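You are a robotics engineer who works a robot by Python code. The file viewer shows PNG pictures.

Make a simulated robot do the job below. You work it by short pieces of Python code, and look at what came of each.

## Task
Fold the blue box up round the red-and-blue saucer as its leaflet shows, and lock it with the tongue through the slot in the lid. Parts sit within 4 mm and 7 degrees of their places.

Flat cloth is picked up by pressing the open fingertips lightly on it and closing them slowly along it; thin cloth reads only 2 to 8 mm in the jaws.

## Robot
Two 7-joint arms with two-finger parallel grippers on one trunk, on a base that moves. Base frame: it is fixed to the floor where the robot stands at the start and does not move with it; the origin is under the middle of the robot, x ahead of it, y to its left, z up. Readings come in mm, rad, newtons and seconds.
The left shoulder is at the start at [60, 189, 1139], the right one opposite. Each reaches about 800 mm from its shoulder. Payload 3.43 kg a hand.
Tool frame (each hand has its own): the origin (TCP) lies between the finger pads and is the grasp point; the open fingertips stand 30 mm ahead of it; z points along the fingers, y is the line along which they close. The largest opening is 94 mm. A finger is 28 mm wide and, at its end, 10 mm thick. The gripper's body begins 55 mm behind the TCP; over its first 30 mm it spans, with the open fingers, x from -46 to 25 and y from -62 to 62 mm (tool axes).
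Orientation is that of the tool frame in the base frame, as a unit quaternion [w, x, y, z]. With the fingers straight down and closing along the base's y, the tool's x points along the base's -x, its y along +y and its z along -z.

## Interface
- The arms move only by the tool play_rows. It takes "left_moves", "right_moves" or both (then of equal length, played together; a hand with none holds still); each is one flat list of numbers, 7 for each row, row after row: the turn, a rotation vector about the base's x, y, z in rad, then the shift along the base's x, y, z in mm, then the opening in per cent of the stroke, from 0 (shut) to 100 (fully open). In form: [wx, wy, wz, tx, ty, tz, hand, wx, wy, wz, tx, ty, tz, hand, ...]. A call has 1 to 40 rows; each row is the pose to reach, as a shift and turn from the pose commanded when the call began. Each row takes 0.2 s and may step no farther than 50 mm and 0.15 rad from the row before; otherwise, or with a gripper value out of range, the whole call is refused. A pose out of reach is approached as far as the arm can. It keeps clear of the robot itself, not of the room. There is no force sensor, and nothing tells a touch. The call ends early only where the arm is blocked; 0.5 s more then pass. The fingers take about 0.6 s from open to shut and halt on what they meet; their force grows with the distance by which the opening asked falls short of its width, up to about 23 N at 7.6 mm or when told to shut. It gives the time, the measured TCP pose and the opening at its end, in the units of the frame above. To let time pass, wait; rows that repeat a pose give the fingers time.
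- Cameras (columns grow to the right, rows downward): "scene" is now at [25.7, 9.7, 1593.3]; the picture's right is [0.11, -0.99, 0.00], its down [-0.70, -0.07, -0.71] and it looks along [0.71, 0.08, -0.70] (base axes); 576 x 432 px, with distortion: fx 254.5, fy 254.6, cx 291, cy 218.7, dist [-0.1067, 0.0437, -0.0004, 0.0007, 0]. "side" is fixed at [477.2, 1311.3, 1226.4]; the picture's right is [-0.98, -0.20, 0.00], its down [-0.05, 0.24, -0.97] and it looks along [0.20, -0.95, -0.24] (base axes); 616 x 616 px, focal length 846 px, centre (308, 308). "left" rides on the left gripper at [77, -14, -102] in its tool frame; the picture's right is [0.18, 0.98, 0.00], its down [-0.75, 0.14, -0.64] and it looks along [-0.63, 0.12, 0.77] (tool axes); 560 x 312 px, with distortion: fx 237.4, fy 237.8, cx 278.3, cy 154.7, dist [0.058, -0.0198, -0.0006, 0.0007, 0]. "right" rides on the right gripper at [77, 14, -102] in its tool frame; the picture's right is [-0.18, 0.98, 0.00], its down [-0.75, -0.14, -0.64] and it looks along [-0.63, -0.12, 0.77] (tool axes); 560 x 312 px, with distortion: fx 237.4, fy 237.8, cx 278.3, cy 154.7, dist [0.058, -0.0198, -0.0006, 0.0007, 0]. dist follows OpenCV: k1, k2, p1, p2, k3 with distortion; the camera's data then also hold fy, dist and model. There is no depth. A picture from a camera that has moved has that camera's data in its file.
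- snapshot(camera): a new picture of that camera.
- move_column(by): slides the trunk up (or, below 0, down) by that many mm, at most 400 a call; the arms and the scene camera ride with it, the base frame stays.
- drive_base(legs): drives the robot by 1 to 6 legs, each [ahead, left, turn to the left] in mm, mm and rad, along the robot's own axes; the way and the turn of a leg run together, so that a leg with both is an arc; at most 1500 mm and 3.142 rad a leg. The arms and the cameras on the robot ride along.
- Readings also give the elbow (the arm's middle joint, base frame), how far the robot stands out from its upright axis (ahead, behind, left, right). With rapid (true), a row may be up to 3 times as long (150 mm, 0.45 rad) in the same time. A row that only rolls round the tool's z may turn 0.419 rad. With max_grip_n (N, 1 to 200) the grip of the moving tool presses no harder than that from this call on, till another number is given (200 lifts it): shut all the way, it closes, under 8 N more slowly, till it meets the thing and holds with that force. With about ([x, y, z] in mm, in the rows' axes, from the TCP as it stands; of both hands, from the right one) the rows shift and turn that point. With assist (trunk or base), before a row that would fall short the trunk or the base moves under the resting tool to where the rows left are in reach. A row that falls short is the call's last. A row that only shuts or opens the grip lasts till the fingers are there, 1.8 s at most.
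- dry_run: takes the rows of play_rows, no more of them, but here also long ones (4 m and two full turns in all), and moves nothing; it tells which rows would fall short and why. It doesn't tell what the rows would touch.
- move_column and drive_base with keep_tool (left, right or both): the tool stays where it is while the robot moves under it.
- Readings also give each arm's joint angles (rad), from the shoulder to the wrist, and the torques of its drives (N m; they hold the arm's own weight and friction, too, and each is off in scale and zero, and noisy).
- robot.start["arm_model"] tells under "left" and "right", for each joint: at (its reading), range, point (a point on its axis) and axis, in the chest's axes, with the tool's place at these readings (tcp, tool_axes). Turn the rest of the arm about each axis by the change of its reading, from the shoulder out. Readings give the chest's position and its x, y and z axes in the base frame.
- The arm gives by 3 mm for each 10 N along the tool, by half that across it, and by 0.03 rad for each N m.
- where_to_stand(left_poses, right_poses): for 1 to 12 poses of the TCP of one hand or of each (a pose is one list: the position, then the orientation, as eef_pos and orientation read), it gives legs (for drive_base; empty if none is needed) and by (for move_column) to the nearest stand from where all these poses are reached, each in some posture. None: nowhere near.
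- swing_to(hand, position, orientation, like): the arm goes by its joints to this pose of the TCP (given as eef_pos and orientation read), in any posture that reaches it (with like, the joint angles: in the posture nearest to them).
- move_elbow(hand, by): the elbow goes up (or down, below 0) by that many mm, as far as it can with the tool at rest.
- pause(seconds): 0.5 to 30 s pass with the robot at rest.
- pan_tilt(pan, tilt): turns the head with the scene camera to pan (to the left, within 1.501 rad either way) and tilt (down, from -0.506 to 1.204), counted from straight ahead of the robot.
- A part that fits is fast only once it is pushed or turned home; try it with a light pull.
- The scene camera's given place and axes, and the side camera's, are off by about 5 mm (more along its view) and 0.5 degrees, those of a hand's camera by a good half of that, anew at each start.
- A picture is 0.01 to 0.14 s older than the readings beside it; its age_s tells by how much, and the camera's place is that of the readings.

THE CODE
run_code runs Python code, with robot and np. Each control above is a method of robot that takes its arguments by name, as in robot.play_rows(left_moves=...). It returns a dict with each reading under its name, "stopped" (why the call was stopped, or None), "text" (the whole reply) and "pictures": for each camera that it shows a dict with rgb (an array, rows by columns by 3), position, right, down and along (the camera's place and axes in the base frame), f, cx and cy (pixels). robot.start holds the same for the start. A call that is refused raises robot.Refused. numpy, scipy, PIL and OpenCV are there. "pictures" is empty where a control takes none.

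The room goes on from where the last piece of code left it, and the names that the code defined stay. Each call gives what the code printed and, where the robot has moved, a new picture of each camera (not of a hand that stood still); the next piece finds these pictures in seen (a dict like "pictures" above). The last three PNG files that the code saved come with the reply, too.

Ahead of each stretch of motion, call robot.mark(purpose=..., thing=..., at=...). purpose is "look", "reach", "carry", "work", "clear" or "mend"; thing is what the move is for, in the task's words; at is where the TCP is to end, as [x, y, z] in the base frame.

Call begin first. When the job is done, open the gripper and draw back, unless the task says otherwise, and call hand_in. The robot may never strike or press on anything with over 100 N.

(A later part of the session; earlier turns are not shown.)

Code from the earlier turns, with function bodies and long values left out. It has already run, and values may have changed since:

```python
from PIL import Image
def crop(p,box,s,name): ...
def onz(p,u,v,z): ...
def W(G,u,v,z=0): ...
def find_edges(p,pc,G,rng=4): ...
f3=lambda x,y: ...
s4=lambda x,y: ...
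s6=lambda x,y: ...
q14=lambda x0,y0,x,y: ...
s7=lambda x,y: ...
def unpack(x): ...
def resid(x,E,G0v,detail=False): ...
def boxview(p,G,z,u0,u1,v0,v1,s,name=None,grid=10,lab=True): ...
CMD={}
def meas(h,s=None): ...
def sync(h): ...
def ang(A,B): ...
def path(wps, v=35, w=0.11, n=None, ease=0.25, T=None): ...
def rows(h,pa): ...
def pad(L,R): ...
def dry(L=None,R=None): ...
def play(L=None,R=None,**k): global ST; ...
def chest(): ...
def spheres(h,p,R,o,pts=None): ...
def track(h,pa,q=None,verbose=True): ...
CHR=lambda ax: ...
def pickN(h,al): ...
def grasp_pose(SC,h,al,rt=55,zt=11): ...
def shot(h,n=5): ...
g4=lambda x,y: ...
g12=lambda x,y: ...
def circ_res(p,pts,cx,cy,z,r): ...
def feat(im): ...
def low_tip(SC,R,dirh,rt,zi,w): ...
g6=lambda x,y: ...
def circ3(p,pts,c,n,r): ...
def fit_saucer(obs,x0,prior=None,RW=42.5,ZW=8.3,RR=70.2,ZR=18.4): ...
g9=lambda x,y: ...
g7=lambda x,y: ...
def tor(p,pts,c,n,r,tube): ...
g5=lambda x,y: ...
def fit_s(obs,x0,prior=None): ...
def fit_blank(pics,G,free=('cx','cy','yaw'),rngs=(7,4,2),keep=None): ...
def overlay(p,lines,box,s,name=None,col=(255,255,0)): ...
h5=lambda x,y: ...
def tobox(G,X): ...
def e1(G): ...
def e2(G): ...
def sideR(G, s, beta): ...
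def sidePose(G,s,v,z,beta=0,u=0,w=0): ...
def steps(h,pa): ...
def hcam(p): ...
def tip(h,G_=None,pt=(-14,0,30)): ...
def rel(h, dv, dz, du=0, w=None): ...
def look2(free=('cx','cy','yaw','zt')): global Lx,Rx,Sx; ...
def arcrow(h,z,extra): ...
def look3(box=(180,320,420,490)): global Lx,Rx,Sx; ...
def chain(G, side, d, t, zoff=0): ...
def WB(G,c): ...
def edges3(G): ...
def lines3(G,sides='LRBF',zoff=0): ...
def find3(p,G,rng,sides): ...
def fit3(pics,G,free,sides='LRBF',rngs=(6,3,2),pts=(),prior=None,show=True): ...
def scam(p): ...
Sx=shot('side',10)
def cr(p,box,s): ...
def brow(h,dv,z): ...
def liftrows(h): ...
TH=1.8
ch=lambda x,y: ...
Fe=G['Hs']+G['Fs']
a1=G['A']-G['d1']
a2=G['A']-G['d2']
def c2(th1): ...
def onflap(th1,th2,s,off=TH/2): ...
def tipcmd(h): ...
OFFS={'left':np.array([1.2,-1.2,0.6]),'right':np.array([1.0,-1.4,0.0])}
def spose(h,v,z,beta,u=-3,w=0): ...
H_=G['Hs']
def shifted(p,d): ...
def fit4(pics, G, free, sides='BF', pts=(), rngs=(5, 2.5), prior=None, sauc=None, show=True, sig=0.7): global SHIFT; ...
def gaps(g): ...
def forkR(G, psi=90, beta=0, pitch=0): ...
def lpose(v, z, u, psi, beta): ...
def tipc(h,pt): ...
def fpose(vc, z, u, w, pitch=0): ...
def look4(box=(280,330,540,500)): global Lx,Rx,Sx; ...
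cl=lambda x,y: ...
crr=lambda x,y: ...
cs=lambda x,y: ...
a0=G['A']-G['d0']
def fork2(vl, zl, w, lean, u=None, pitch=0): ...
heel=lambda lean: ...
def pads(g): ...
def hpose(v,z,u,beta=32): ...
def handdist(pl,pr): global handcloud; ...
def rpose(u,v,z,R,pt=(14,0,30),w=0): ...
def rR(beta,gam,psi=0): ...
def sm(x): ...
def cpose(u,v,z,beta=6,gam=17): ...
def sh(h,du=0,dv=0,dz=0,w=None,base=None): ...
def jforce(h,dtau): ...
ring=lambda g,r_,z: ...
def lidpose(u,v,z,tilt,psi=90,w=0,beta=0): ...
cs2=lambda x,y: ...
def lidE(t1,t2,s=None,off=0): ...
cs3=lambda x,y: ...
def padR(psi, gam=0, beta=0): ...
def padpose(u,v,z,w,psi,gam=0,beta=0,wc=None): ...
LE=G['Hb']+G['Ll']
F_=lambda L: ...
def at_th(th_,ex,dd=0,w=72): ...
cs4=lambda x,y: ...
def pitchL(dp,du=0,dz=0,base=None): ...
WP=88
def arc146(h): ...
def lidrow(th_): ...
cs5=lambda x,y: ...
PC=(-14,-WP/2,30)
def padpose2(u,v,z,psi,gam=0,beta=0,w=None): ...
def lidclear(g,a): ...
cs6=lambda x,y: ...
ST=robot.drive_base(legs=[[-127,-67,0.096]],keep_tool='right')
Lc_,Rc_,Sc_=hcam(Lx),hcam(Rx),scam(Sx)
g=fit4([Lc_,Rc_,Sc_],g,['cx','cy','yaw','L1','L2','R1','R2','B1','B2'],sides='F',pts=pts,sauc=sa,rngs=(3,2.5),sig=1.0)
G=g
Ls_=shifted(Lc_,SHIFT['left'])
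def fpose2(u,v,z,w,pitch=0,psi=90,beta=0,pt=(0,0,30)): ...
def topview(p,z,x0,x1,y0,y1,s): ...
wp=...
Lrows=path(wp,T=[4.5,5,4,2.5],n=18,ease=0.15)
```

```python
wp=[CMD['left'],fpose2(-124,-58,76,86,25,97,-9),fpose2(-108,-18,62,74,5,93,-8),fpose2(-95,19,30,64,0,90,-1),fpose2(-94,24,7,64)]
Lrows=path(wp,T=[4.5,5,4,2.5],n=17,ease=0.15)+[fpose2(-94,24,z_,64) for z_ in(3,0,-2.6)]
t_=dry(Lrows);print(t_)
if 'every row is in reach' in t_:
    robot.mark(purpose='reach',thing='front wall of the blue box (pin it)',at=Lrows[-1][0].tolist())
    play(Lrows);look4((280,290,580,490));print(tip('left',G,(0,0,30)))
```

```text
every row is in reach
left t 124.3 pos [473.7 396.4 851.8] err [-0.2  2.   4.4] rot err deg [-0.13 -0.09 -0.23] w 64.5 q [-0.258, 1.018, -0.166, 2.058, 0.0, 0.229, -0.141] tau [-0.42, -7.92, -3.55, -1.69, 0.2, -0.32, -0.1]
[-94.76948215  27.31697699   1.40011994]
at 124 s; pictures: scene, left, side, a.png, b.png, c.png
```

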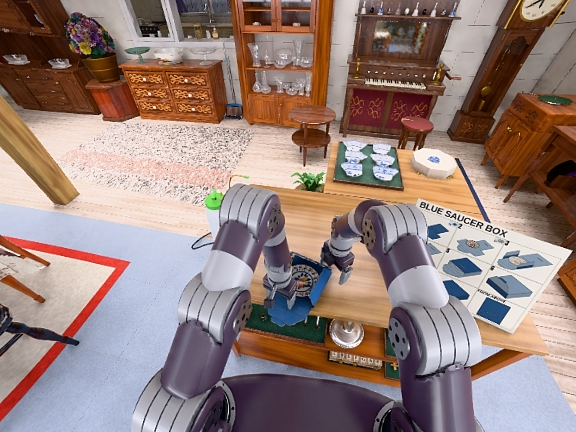

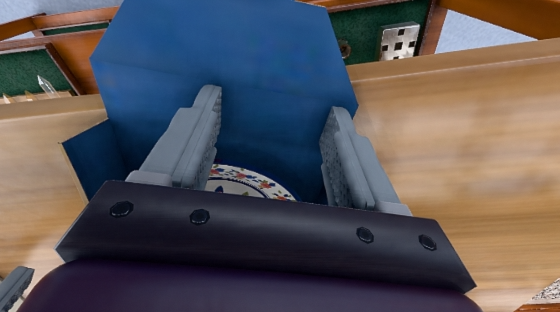

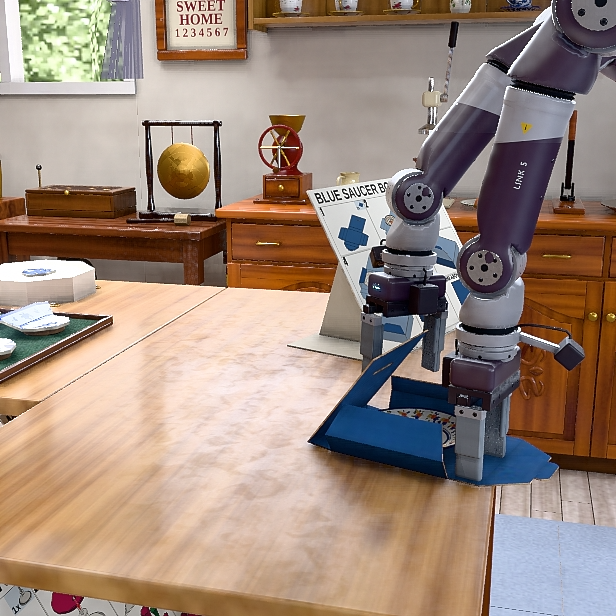

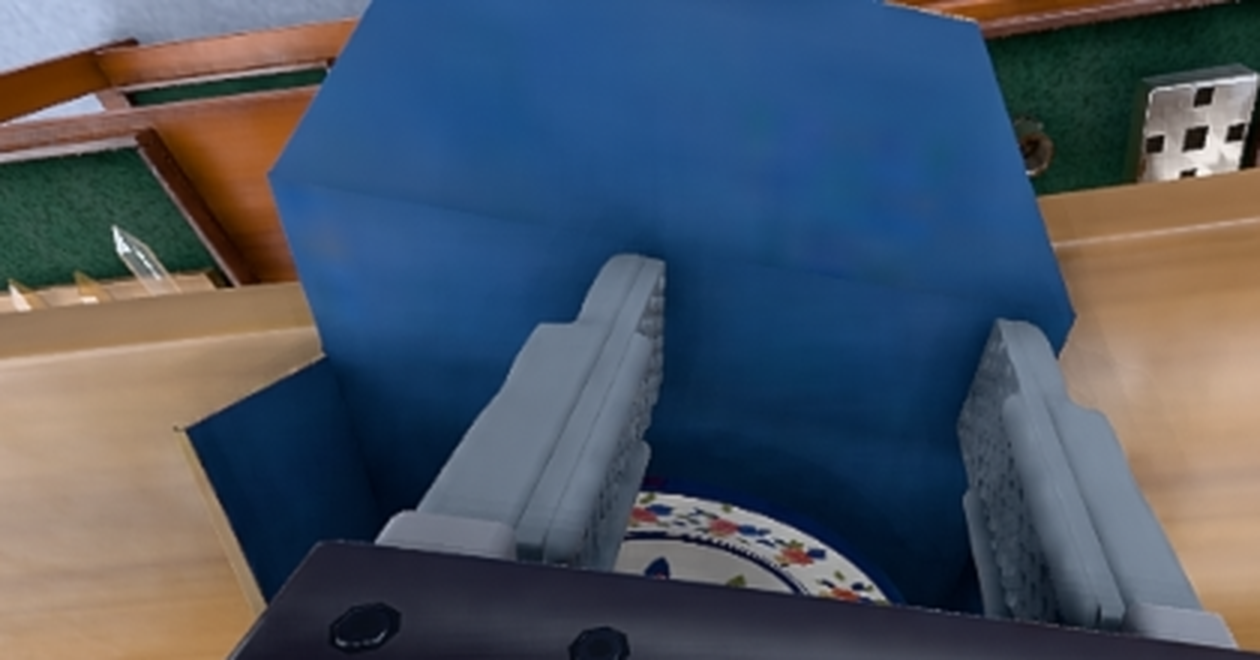

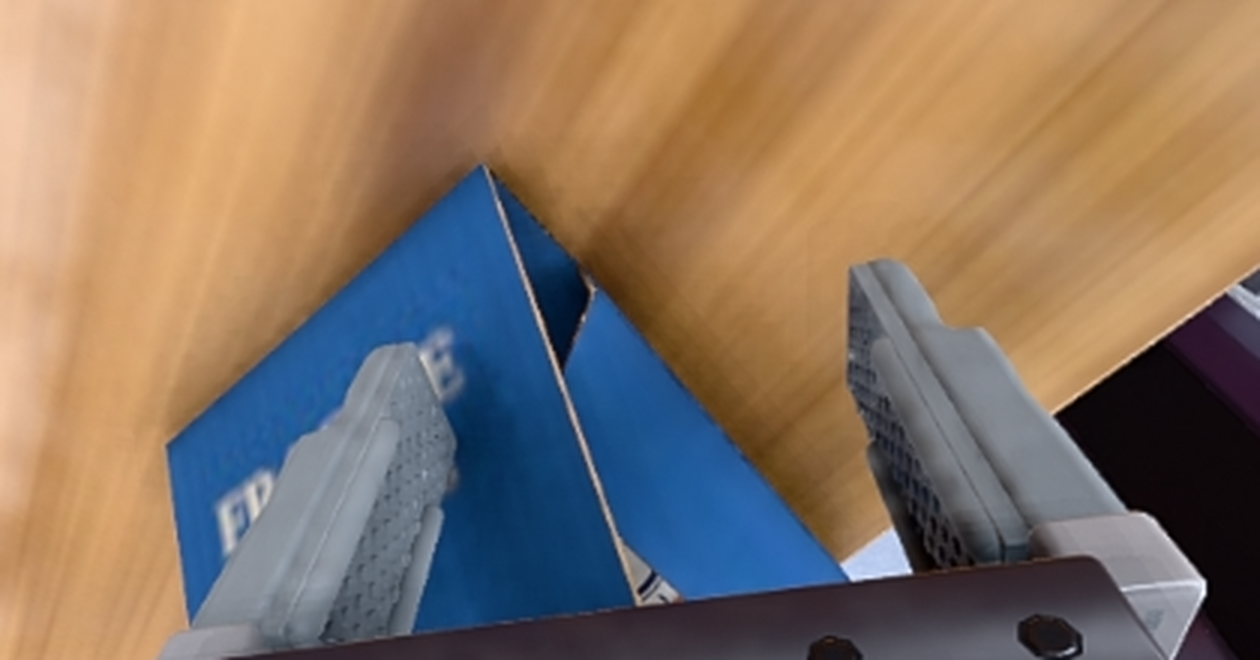

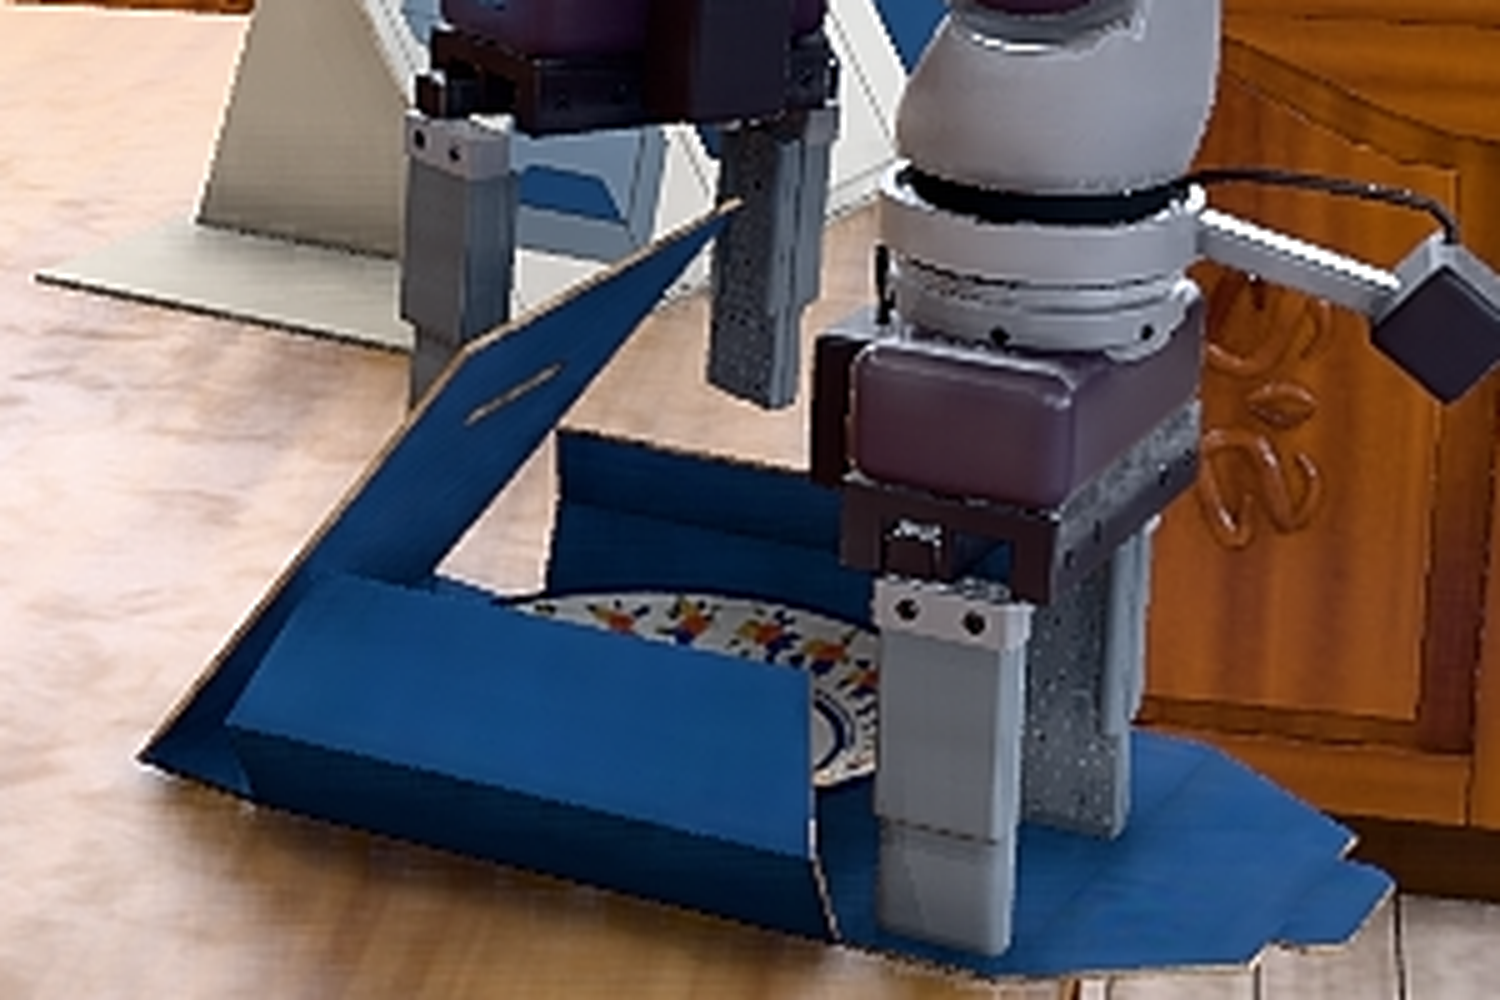

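```python
look4()
Image.fromarray(Lx['rgb']).resize((1120,624),Image.BICUBIC).save('a.png')
Image.fromarray(Rx['rgb']).resize((1120,624),Image.BICUBIC).save('b.png')
crop(Sx,(280,290,580,490),4,'c.png')
print(CMD, ST)
```

```text
{'left': (array([473.85688328, 394.36026893, 847.4       ]), array([[-0.94083534,  0.33886409,  0.        ],
       [ 0.33886409,  0.94083534,  0.        ],
       [ 0.        ,  0.        , -1.        ]]), 64), 'right': (array([580.9, 231.5, 901.2]), array([[ 0.67959698, -0.73255899,  0.03879793],
       [-0.73356735, -0.67900276,  0.02888237],
       [ 0.00518586, -0.04808926, -0.99882958]]), 88)} {'stopped': None, 'text': "time: 124.3\nleft_eef_pos: [473.7, 396.4, 851.8]\nleft_orientation: [0.001, 0.174, 0.985, -0.001]\nleft_gripper_width: 64.5\nleft_joint angles: [-0.258, 1.018, -0.166, 2.058, 0.0, 0.229, -0.141]\nleft_joint torques: [-0.42, -7.92, -3.55, -1.69, 0.2, -0.32, -0.1]\nleft_elbow: [377.1, 414.7, 1316.1]\nright_eef_pos: [581.5, 233.2, 902.4]\nright_orientation: [-0.022, 0.916, -0.401, 0.013]\nright_gripper_width: 88.3\nright_joint angles: [-0.236, 0.78, 0.358, 1.34, 0.028, 0.618, -2.053]\nright_joint torques: [0.18, -15.95, -8.75, -3.6, -0.01, 0.27, -0.08]\nright_elbow: [385.5, 170.7, 1296.8]\nleft joints allow a turn about the tool's z of: [2.793, -3.142]\ntrunk travel left (down, up): [-721.0, 269.0]\nrobot x, y, heading: [56.9, 280.5, 0.053]\nstands out: [576.0, 264.0, 269.0, 268.0]\nchest position: [57.6, 281.0, 1150.6]\nchest axes: [[0.9987, 0.0506, -0.0008], [-0.0506, 0.9987, 0.0001], [0.0008, 0.0, 1.0]]\nhead pan, tilt: [0.106, 0.773]", 'time': 124.3, 'left_eef_pos': [473.7, 396.4, 851.8], 'left_orientation': [0.001, 0.174, 0.985, -0.001], 'left_gripper_width': 64.5, 'left_joint angles': [-0.258, 1.018, -0.166, 2.058, 0.0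, 0.229, -0.141], 'left_joint torques': [-0.42, -7.92, -3.55, -1.69, 0.2, -0.32, -0.1], 'left_elbow': [377.1, 414.7, 1316.1], 'right_eef_pos': [581.5, 233.2, 902.4], 'right_orientation': [-0.022, 0.916, -0.401, 0.013], 'right_gripper_width': 88.3, 'right_joint angles': [-0.236, 0.78, 0.358, 1.34, 0.028, 0.618, -2.053], 'right_joint torques': [0.18, -15.95, -8.75, -3.6, -0.01, 0.27, -0.08], 'right_elbow': [385.5, 170.7, 1296.8], "left joints allow a turn about the tool's z of": [2.793, -3.142], 'trunk travel left (down, up)': [-721.0, 269.0], 'robot x, y, heading': [56.9, 280.5, 0.053], 'stands out': [576.0, 264.0, 269.0, 268.0], 'chest position': [57.6, 281.0, 1150.6], 'chest axes': [[0.9987, 0.0506, -0.0008], [-0.0506, 0.9987, 0.0001], [0.0008, 0.0, 1.0]], 'head pan, tilt': [0.106, 0.773], 'pictures': {}}
at 124 s; pictures: a.png, b.png, c.png
```

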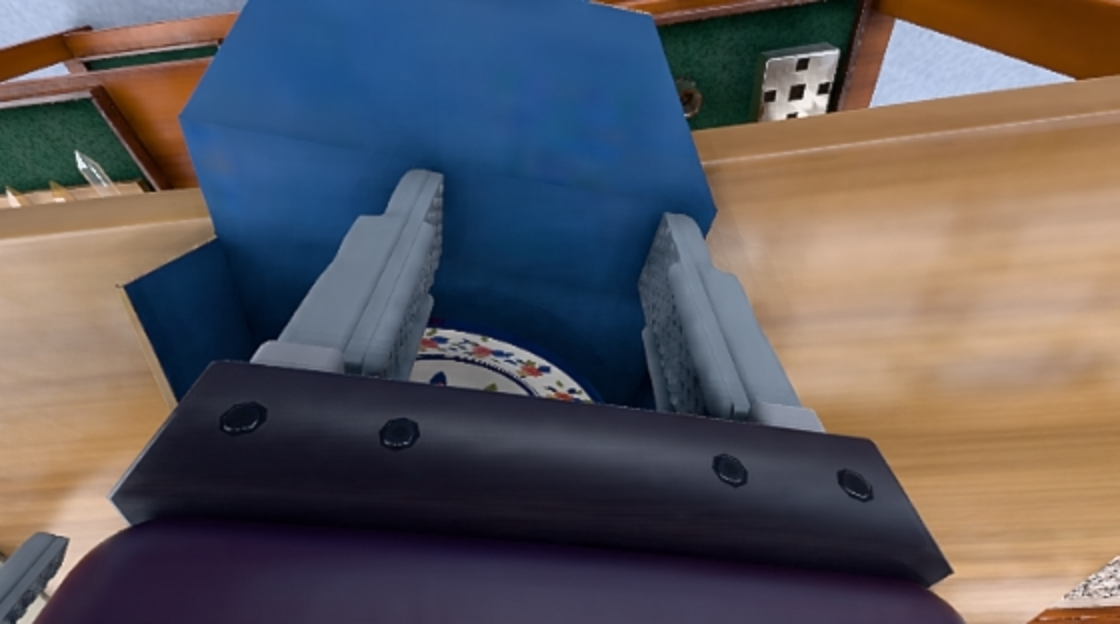

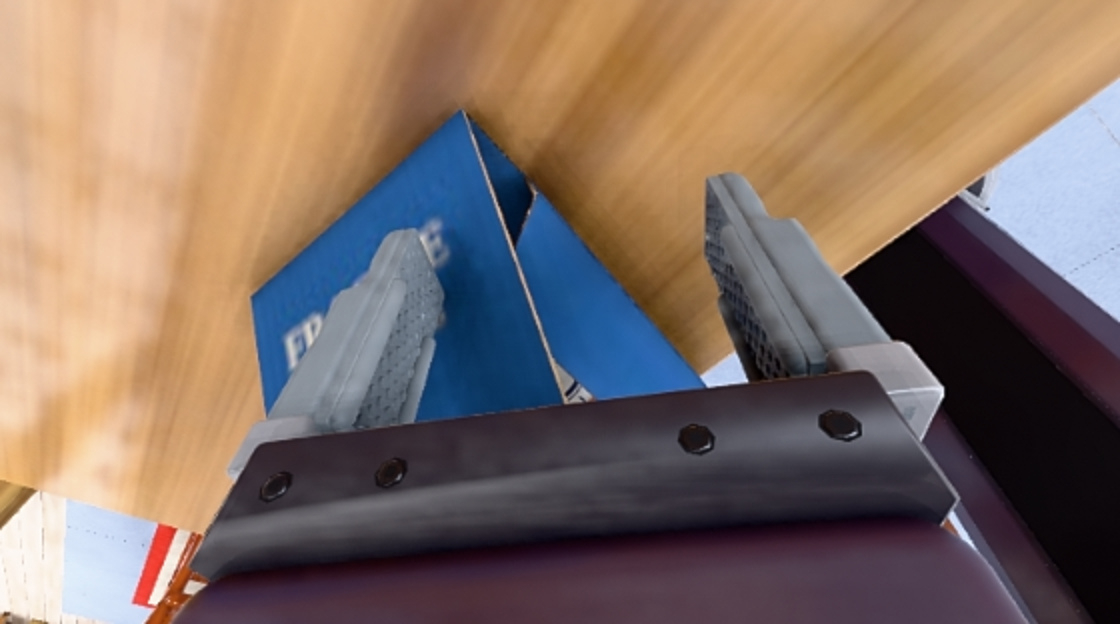

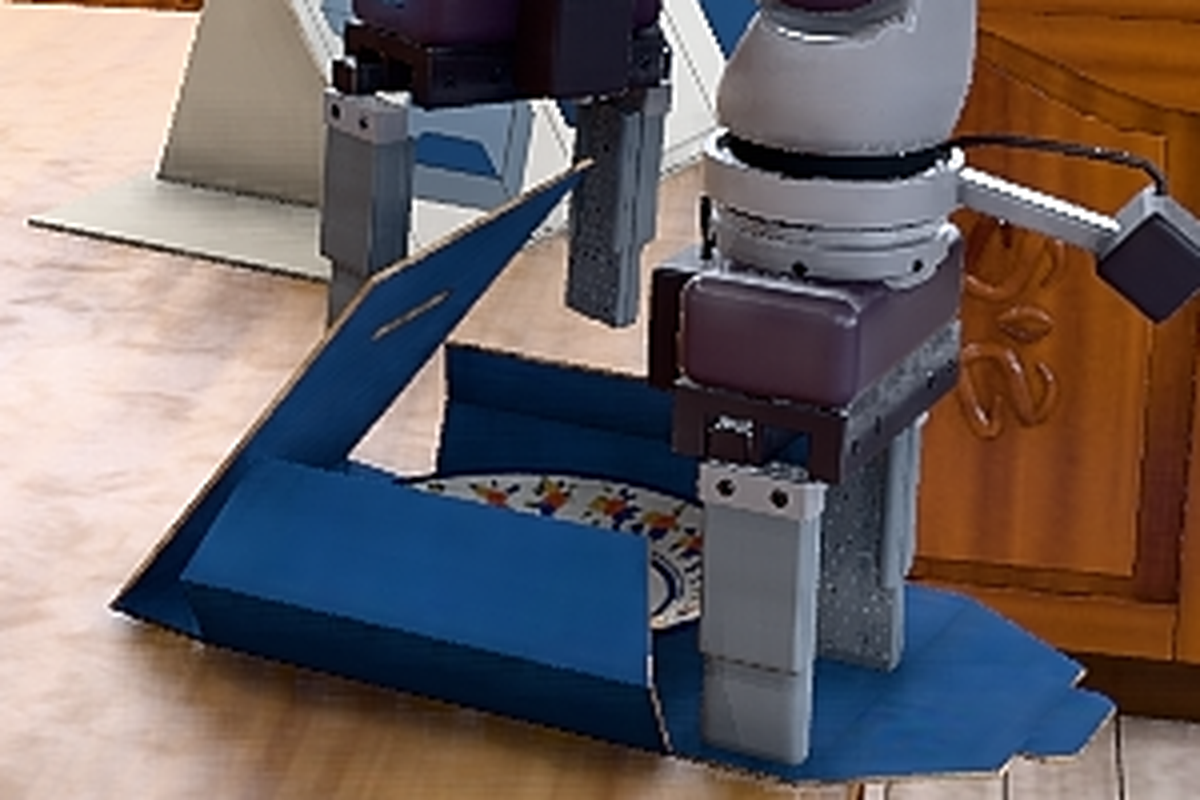

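```python
S_=62.
cc_=tipc('right',PC);E0=lidE(G['B1'],G['B2'],S_,TH/2);print('cmd corner',cc_,'meas corner',tip('right',G,PC),'model',E0)
OFFS['right']=np.array([E0[0]-cc_[0],-44.4-cc_[1],E0[1]-cc_[2]]);print(OFFS)
xa=CMD['right'][1][:,0];ps0=np.degrees(np.arctan2(xa@e1(G),-xa@e2(G)));print('psi',ps0)
R0=CMD['right'][1]
def lidpose(b1,ph,s=None,dz=0,v=-44.4,R=None):
    E=lidE(b1,ph-b1,S_ if s is None else s,TH/2);return rpose(E[0],v,E[1]+dz,R0 if R is None else R,PC,WP)
for b1,ph in[(5.5,126.9),(7,135),(11,142),(18,150),(28,154),(38,160),(55,169),(70,175.5),(82,178.5),(92,180)]:
    a=lidpose(b1,ph);g=dict(G,B1=b1,B2=ph-b1)
    print(b1,ph,lidE(b1,ph-b1,S_,TH/2).round(1),'edge',lidE(b1,ph-b1).round(1),a[0].round(1),'left clear',lidclear(g,CMD['left']),'hands',handdist([CMD['left']],[a]))
wp=[CMD['right']]+[lidpose(7,135),lidpose(11,142,dz=-1),lidpose(18,150,dz=-2)]
pa=path(wp,v=7);print(len(pa),steps('right',pa));print(dry(None,pa))
```

```text
cmd corner [ 70.46896252 -44.77277358  52.87843816] meas corner [ 70.6017107  -42.93388082  54.18377827] model [70.50911817 54.11068785]
{'left': array([ 0. , -1.5,  0.4]), 'right': array([0.04015565, 0.37277358, 1.23224969])}
psi 62.62055428196153
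5.5 126.9 [70.5 54.1] edge [ 19.4 120.7] [580.9 231.5 901.2] left clear 67.0 hands [96.]
7 135 [63.7 49.3] edge [  3.8 108. ] [574.5 233.8 896.4] left clear 52.0 hands [90.]
11 142 [58.3 45.9] edge [-8.4 96.9] [569.4 235.6 893. ] left clear 40.0 hands [85.]
18 150 [52.4 42.7] edge [-20.8  83.8] [563.8 237.7 889.7] left clear 29.0 hands [80.]
28 154 [48.1 44. ] edge [-27.7  80. ] [559.8 239.1 891.1] left clear 24.0 hands [77.]
38 160 [42.4 42.8] edge [-36.8  70.7] [554.4 241.  889.9] left clear 25.0 hands [73.]
55 169 [32.7 40. ] edge [-49.8  55.2] [545.4 244.3 887.1] left clear 29.0 hands [65.]
70 175.5 [24.2 37. ] edge [-59.5  42.7] [537.3 247.2 884.1] left clear 20.0 hands [58.]
82 178.5 [17.5 35.4] edge [-66.4  36.7] [531.  249.5 882.5] left clear 13.0 hands [52.]
92 180 [11.8 34. ] edge [-72.1  33.1] [525.7 251.4 881.1] left clear 7.0 hands [47.]
4 (np.float64(6.847748938218329), np.float64(7.145204190444491e-17))
every row is in reach
at 124 s; pictures: scene, side
```

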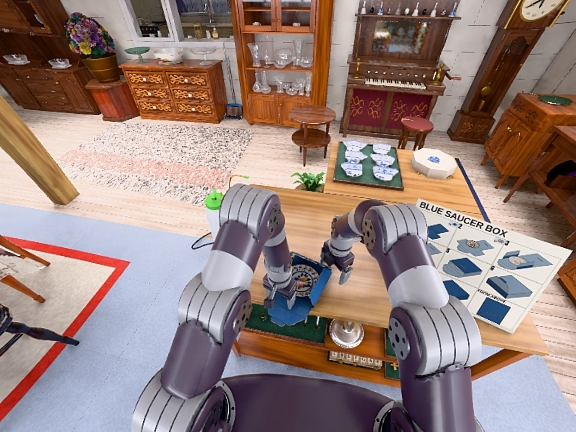

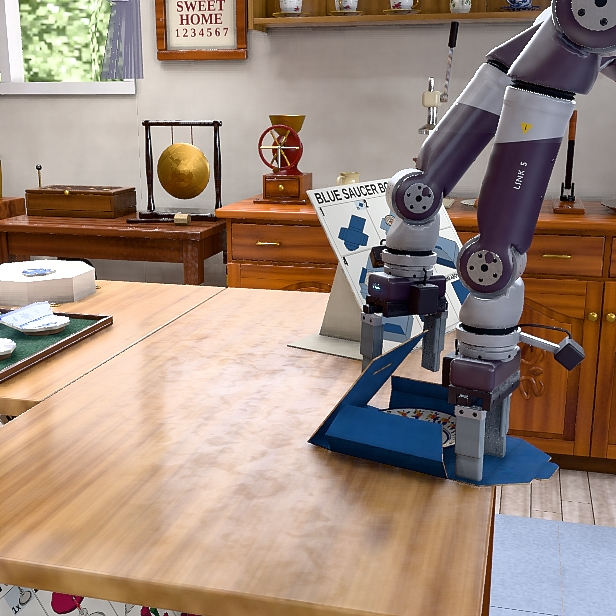

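```python
wp=[CMD['right']]+[lidpose(7,135),lidpose(11,142,dz=-1),lidpose(18,150,dz=-2),lidpose(26,153.5,dz=-2)]
pa=path(wp,v=5);print(len(pa),steps('right',pa))
robot.mark(purpose='work',thing='lid and back wall of the blue box',at=pa[-1][0].round().tolist())
t0=np.array(ST['right_joint torques'])
play(None,pa)
print('corner',tip('right',G,PC),'force',jforce('right',np.array(ST['right_joint torques'])-t0))
look4()
Image.fromarray(Rx['rgb']).resize((1120,624),Image.BICUBIC).save('b.png')
Image.fromarray(Lx['rgb']).resize((1120,624),Image.BICUBIC).save('a.png')
crop(Sx,(280,290,580,490),4,'c.png')
```

```text
7 (np.float64(4.873790787234622), np.float64(7.145204190444491e-17))
right t 126.0 pos [562.5 239.7 889.6] err [2.  0.9 1. ] rot err deg [ 0.29 -0.49 -0.51] w 88.5 q [-0.262, 0.75, 0.4, 1.396, 0.03, 0.539, -2.023] tau [-1.19, -14.01, -6.08, -0.77, -0.07, 1.04, -0.18]
corner [ 50.97357476 -43.15868662  41.69534249] force [-6.2 -1.3 -1.3]
at 126 s; pictures: scene, right, side, b.png, a.png, c.png
```

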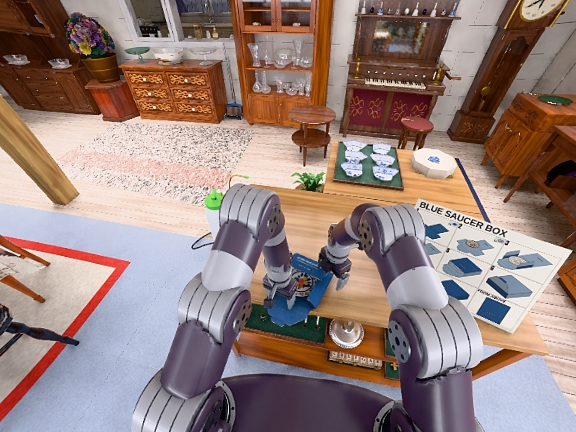

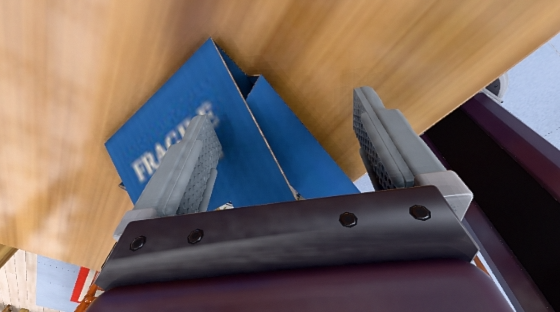

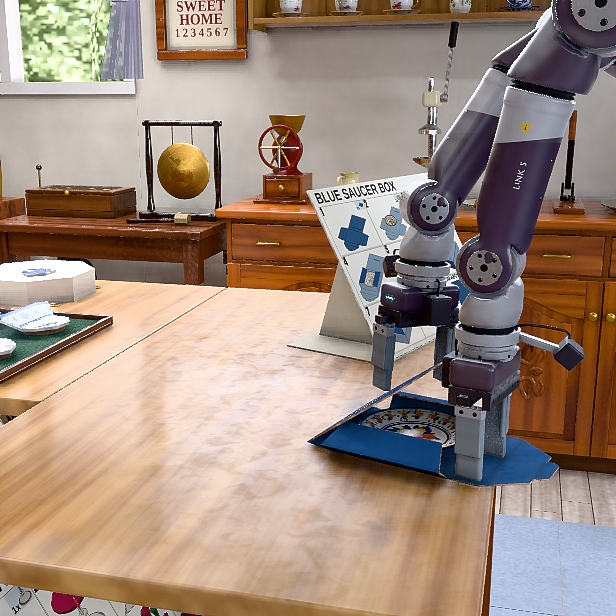

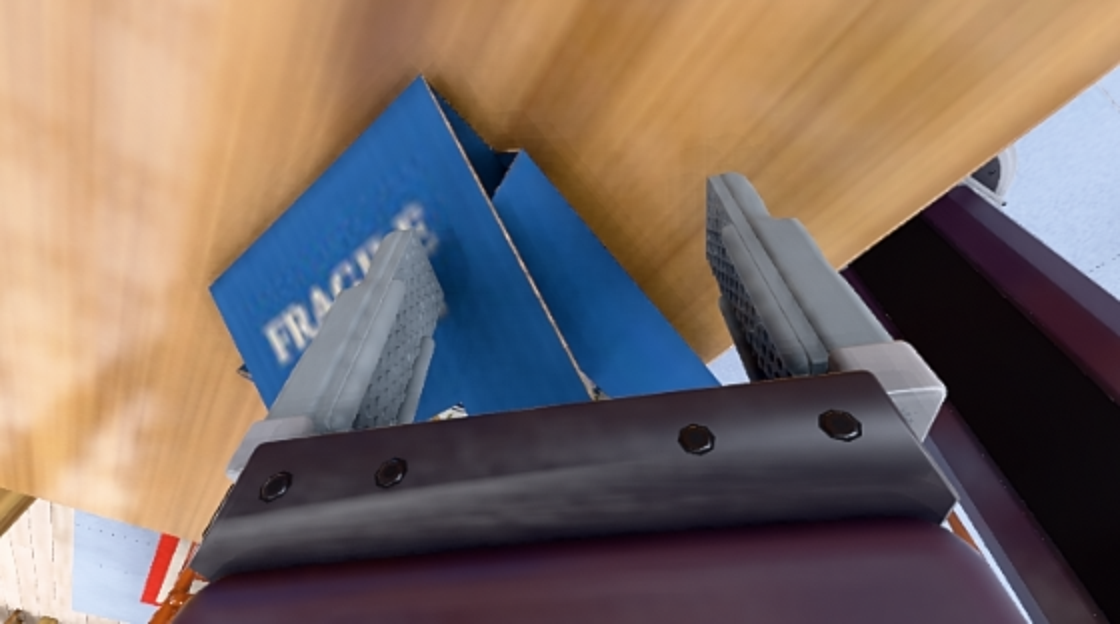

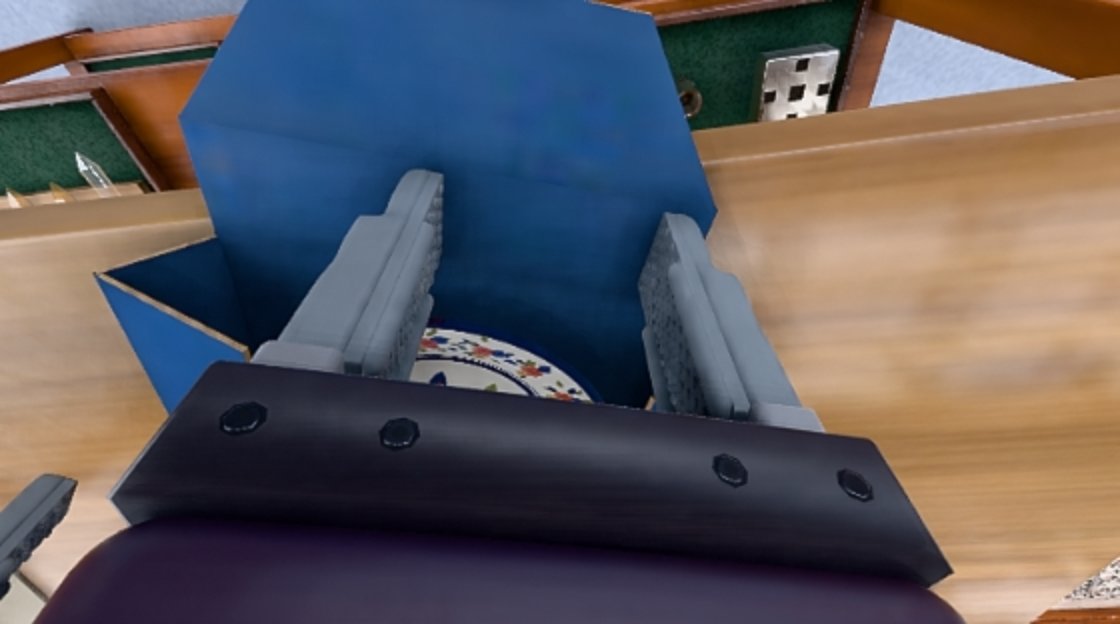

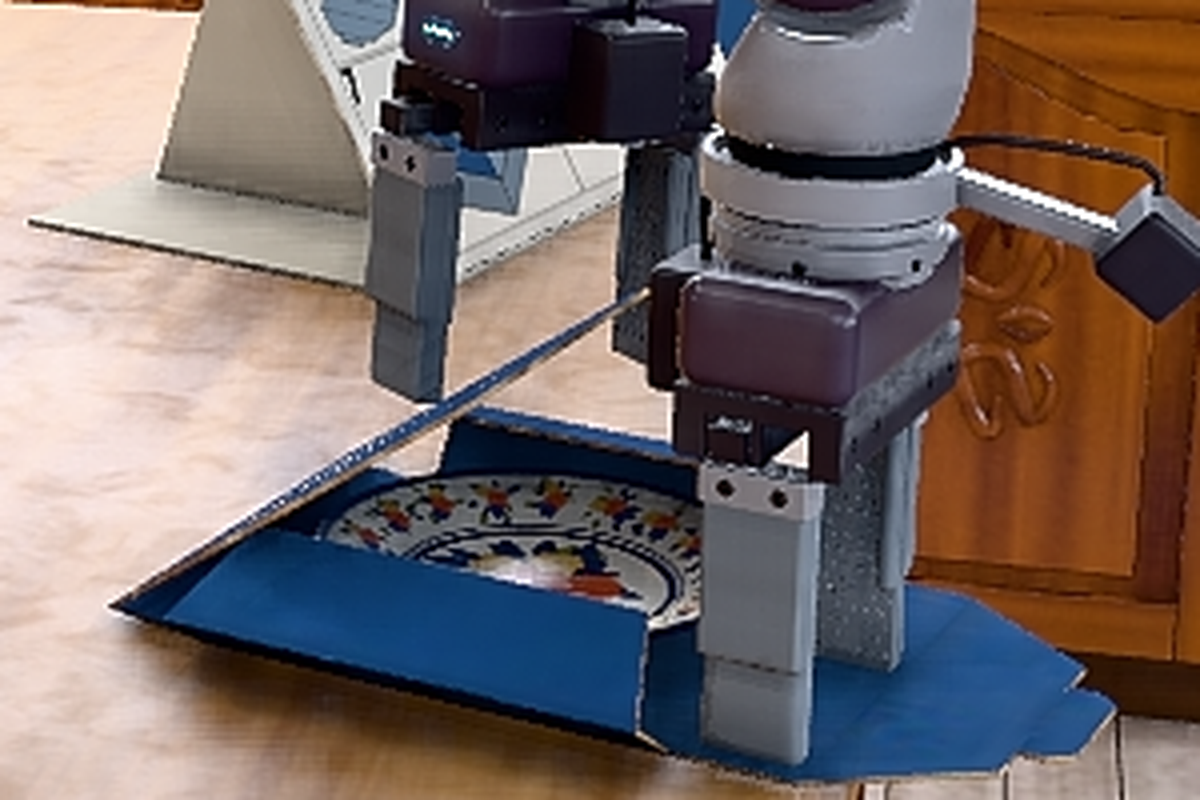

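```python
G0=dict(G)
g=dict(G,B1=5.5,B2=140,L1=18,L2=135,R1=48,R2=108)
overlay(Sx,lines3(g),(280,290,580,490),4,'c.png')
overlay(Rx,lines3(g),(70,0,420,220),3,'b.png')
overlay(Lx,lines3(g),(0,0,420,220),3,'a.png')
```

```text
at 126 s; pictures: c.png, b.png, a.png
```

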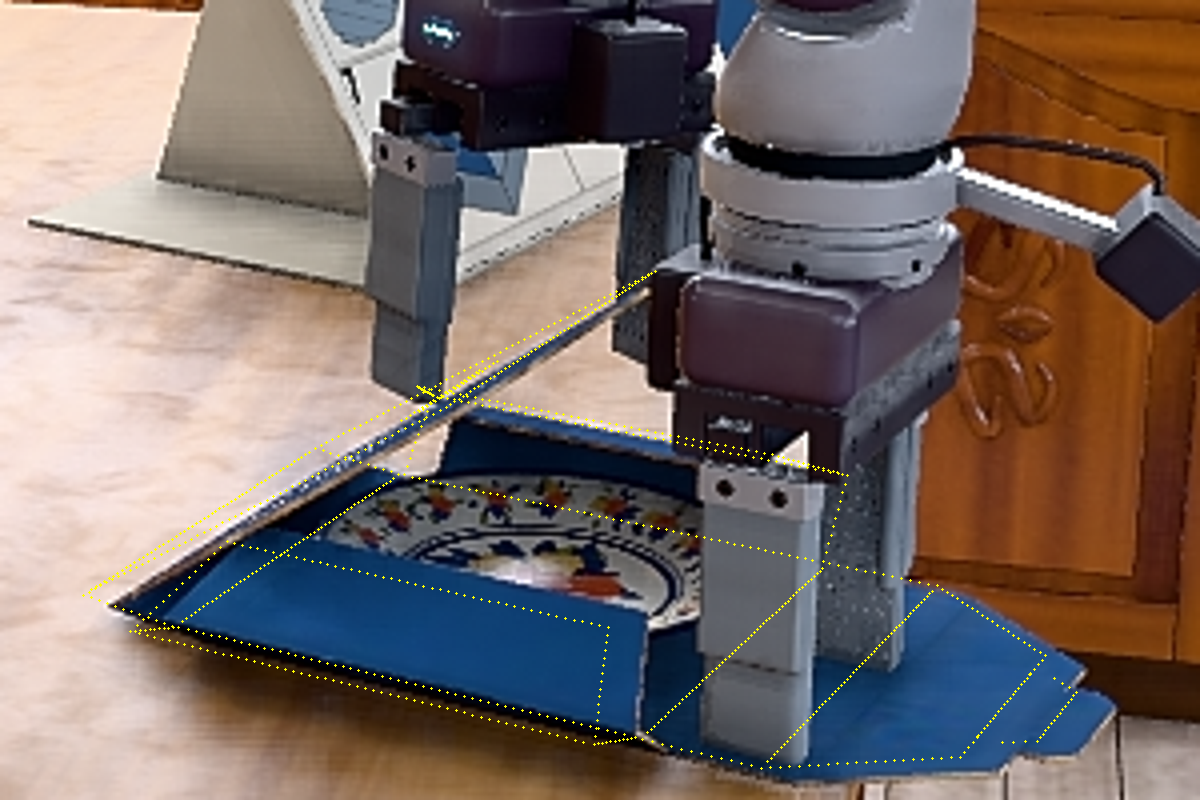

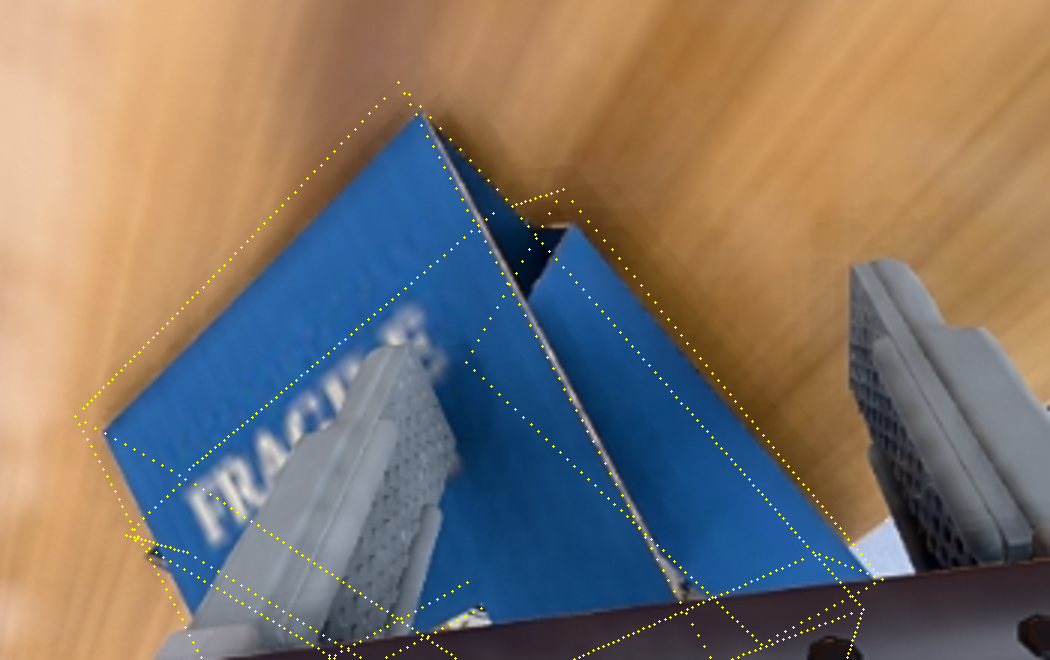

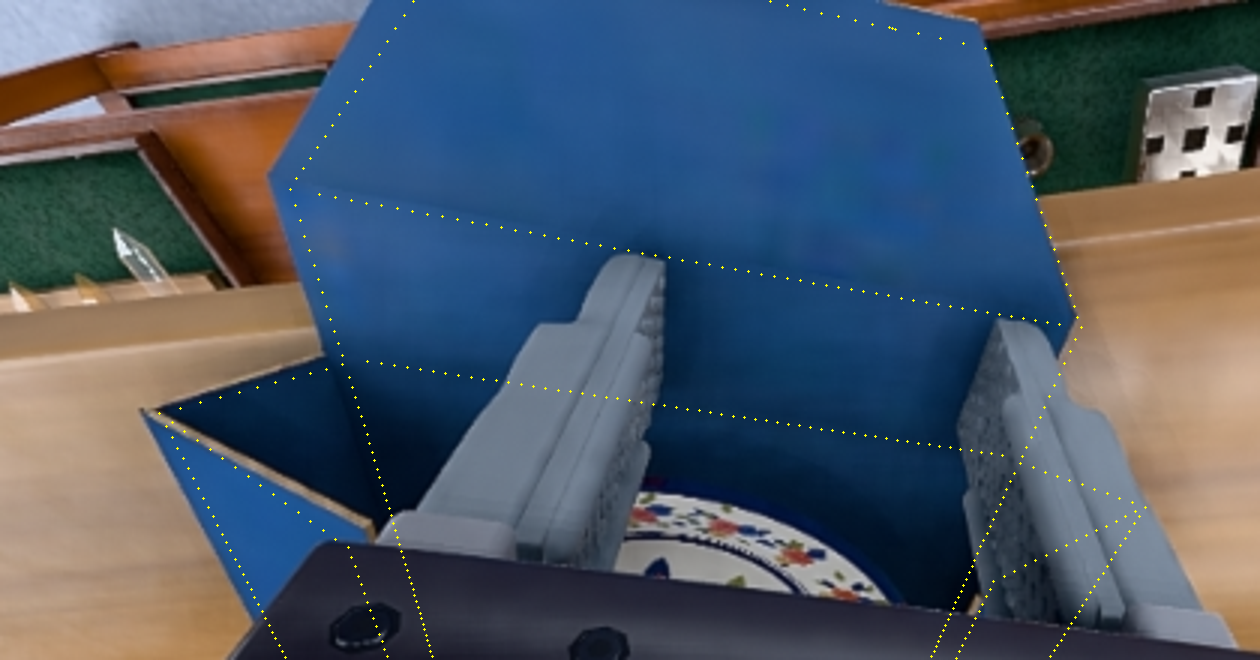

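```python
pl,pr,ps=hcam(Lx),hcam(Rx),scam(Sx)
cs4=lambda x,y:(280+x/4-.5,290+y/4-.5)
print(Fe,H_,a0,a1,a2,LE)
pts=[(ps,'L',(Fe,a2),cs4(262,530)),(ps,'L',(Fe,-a2),cs4(646,613)),(ps,'L',(H_,-a1),cs4(637,734)),(ps,'L',(H_,a1),cs4(162,618)),
     (ps,'R',(H_,a1),cs4(452,422)),(ps,'B',(G['Hb'],G['Wb']),cs4(110,606)),
     (pr,'R',(H_,a1),crr(571,224)),(pr,'B',(G['Hb'],-G['Wb']),crr(422,113)),(pr,'B',(G['Hb'],G['Wb']),crr(105,433)),
     (pl,'R',(H_,-a1),cl(141,409)),(pl,'R',(Fe,-a2),cl(372,527))]
pts=[(p,s,m,np.array(uv)) for p,s,m,uv in pts]
g=fit4([pl,pr,ps],g,('cx','cy','yaw','B1','B2','L1','L2','R1','R2'),'BF',pts)
overlay(ps,lines3(g),(280,290,580,490),4,'c.png')
overlay(pr,lines3(g),(70,0,420,220),3,'b.png')
overlay(pl,lines3(g),(0,0,420,220),3,'a.png')
for s in 'LR': print(s,np.round(chain(g,s,H_,a1),1),np.round(chain(g,s,Fe,a2),1))
print(lidE(g['B1'],g['B2'],0),lidE(g['B1'],g['B2']),tip('right',g,PC))
```

```text
70.05371777995697 30.096732263778193 73.43331734308094 72.97366281063626 61.06550284755333 178.16737009831417
cx=553.1±0.4 cy=339.8±0.5 yaw=-0.3396±0.002 B1=5.3±1.3 B2=138.8±1.4 L1=32.0±1.1 L2=120.7±1.1 R1=53.5±0.8 R2=112.6±1.3 [21, 21, 42] rms 0.68 shifts [ 0.3 -0.9  0.1  2.6  0.1  1.9 -0.2  0.1 -0.1]
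point residuals [(-0.4, -0.1), (0.3, 0.2), (-0.6, -0.6), (0.5, 0.5), (1.0, -4.7), (-0.2, 0.7), (0.4, 0.3), (-0.6, -0.0), (-0.5, 0.3), (1.2, 0.8), (-0.7, -1.0)]
L [ 73.  100.1  16.9] [61.1 64.6 35.2]
R [ 73.  -92.6  25.1] [ 61.1 -53.8  34.7]
[107.04549114   3.87243009] [-11.07136701  89.52043526] [ 51.63843097 -44.47503305  41.69534249]
at 126 s; pictures: c.png, b.png, a.png
```

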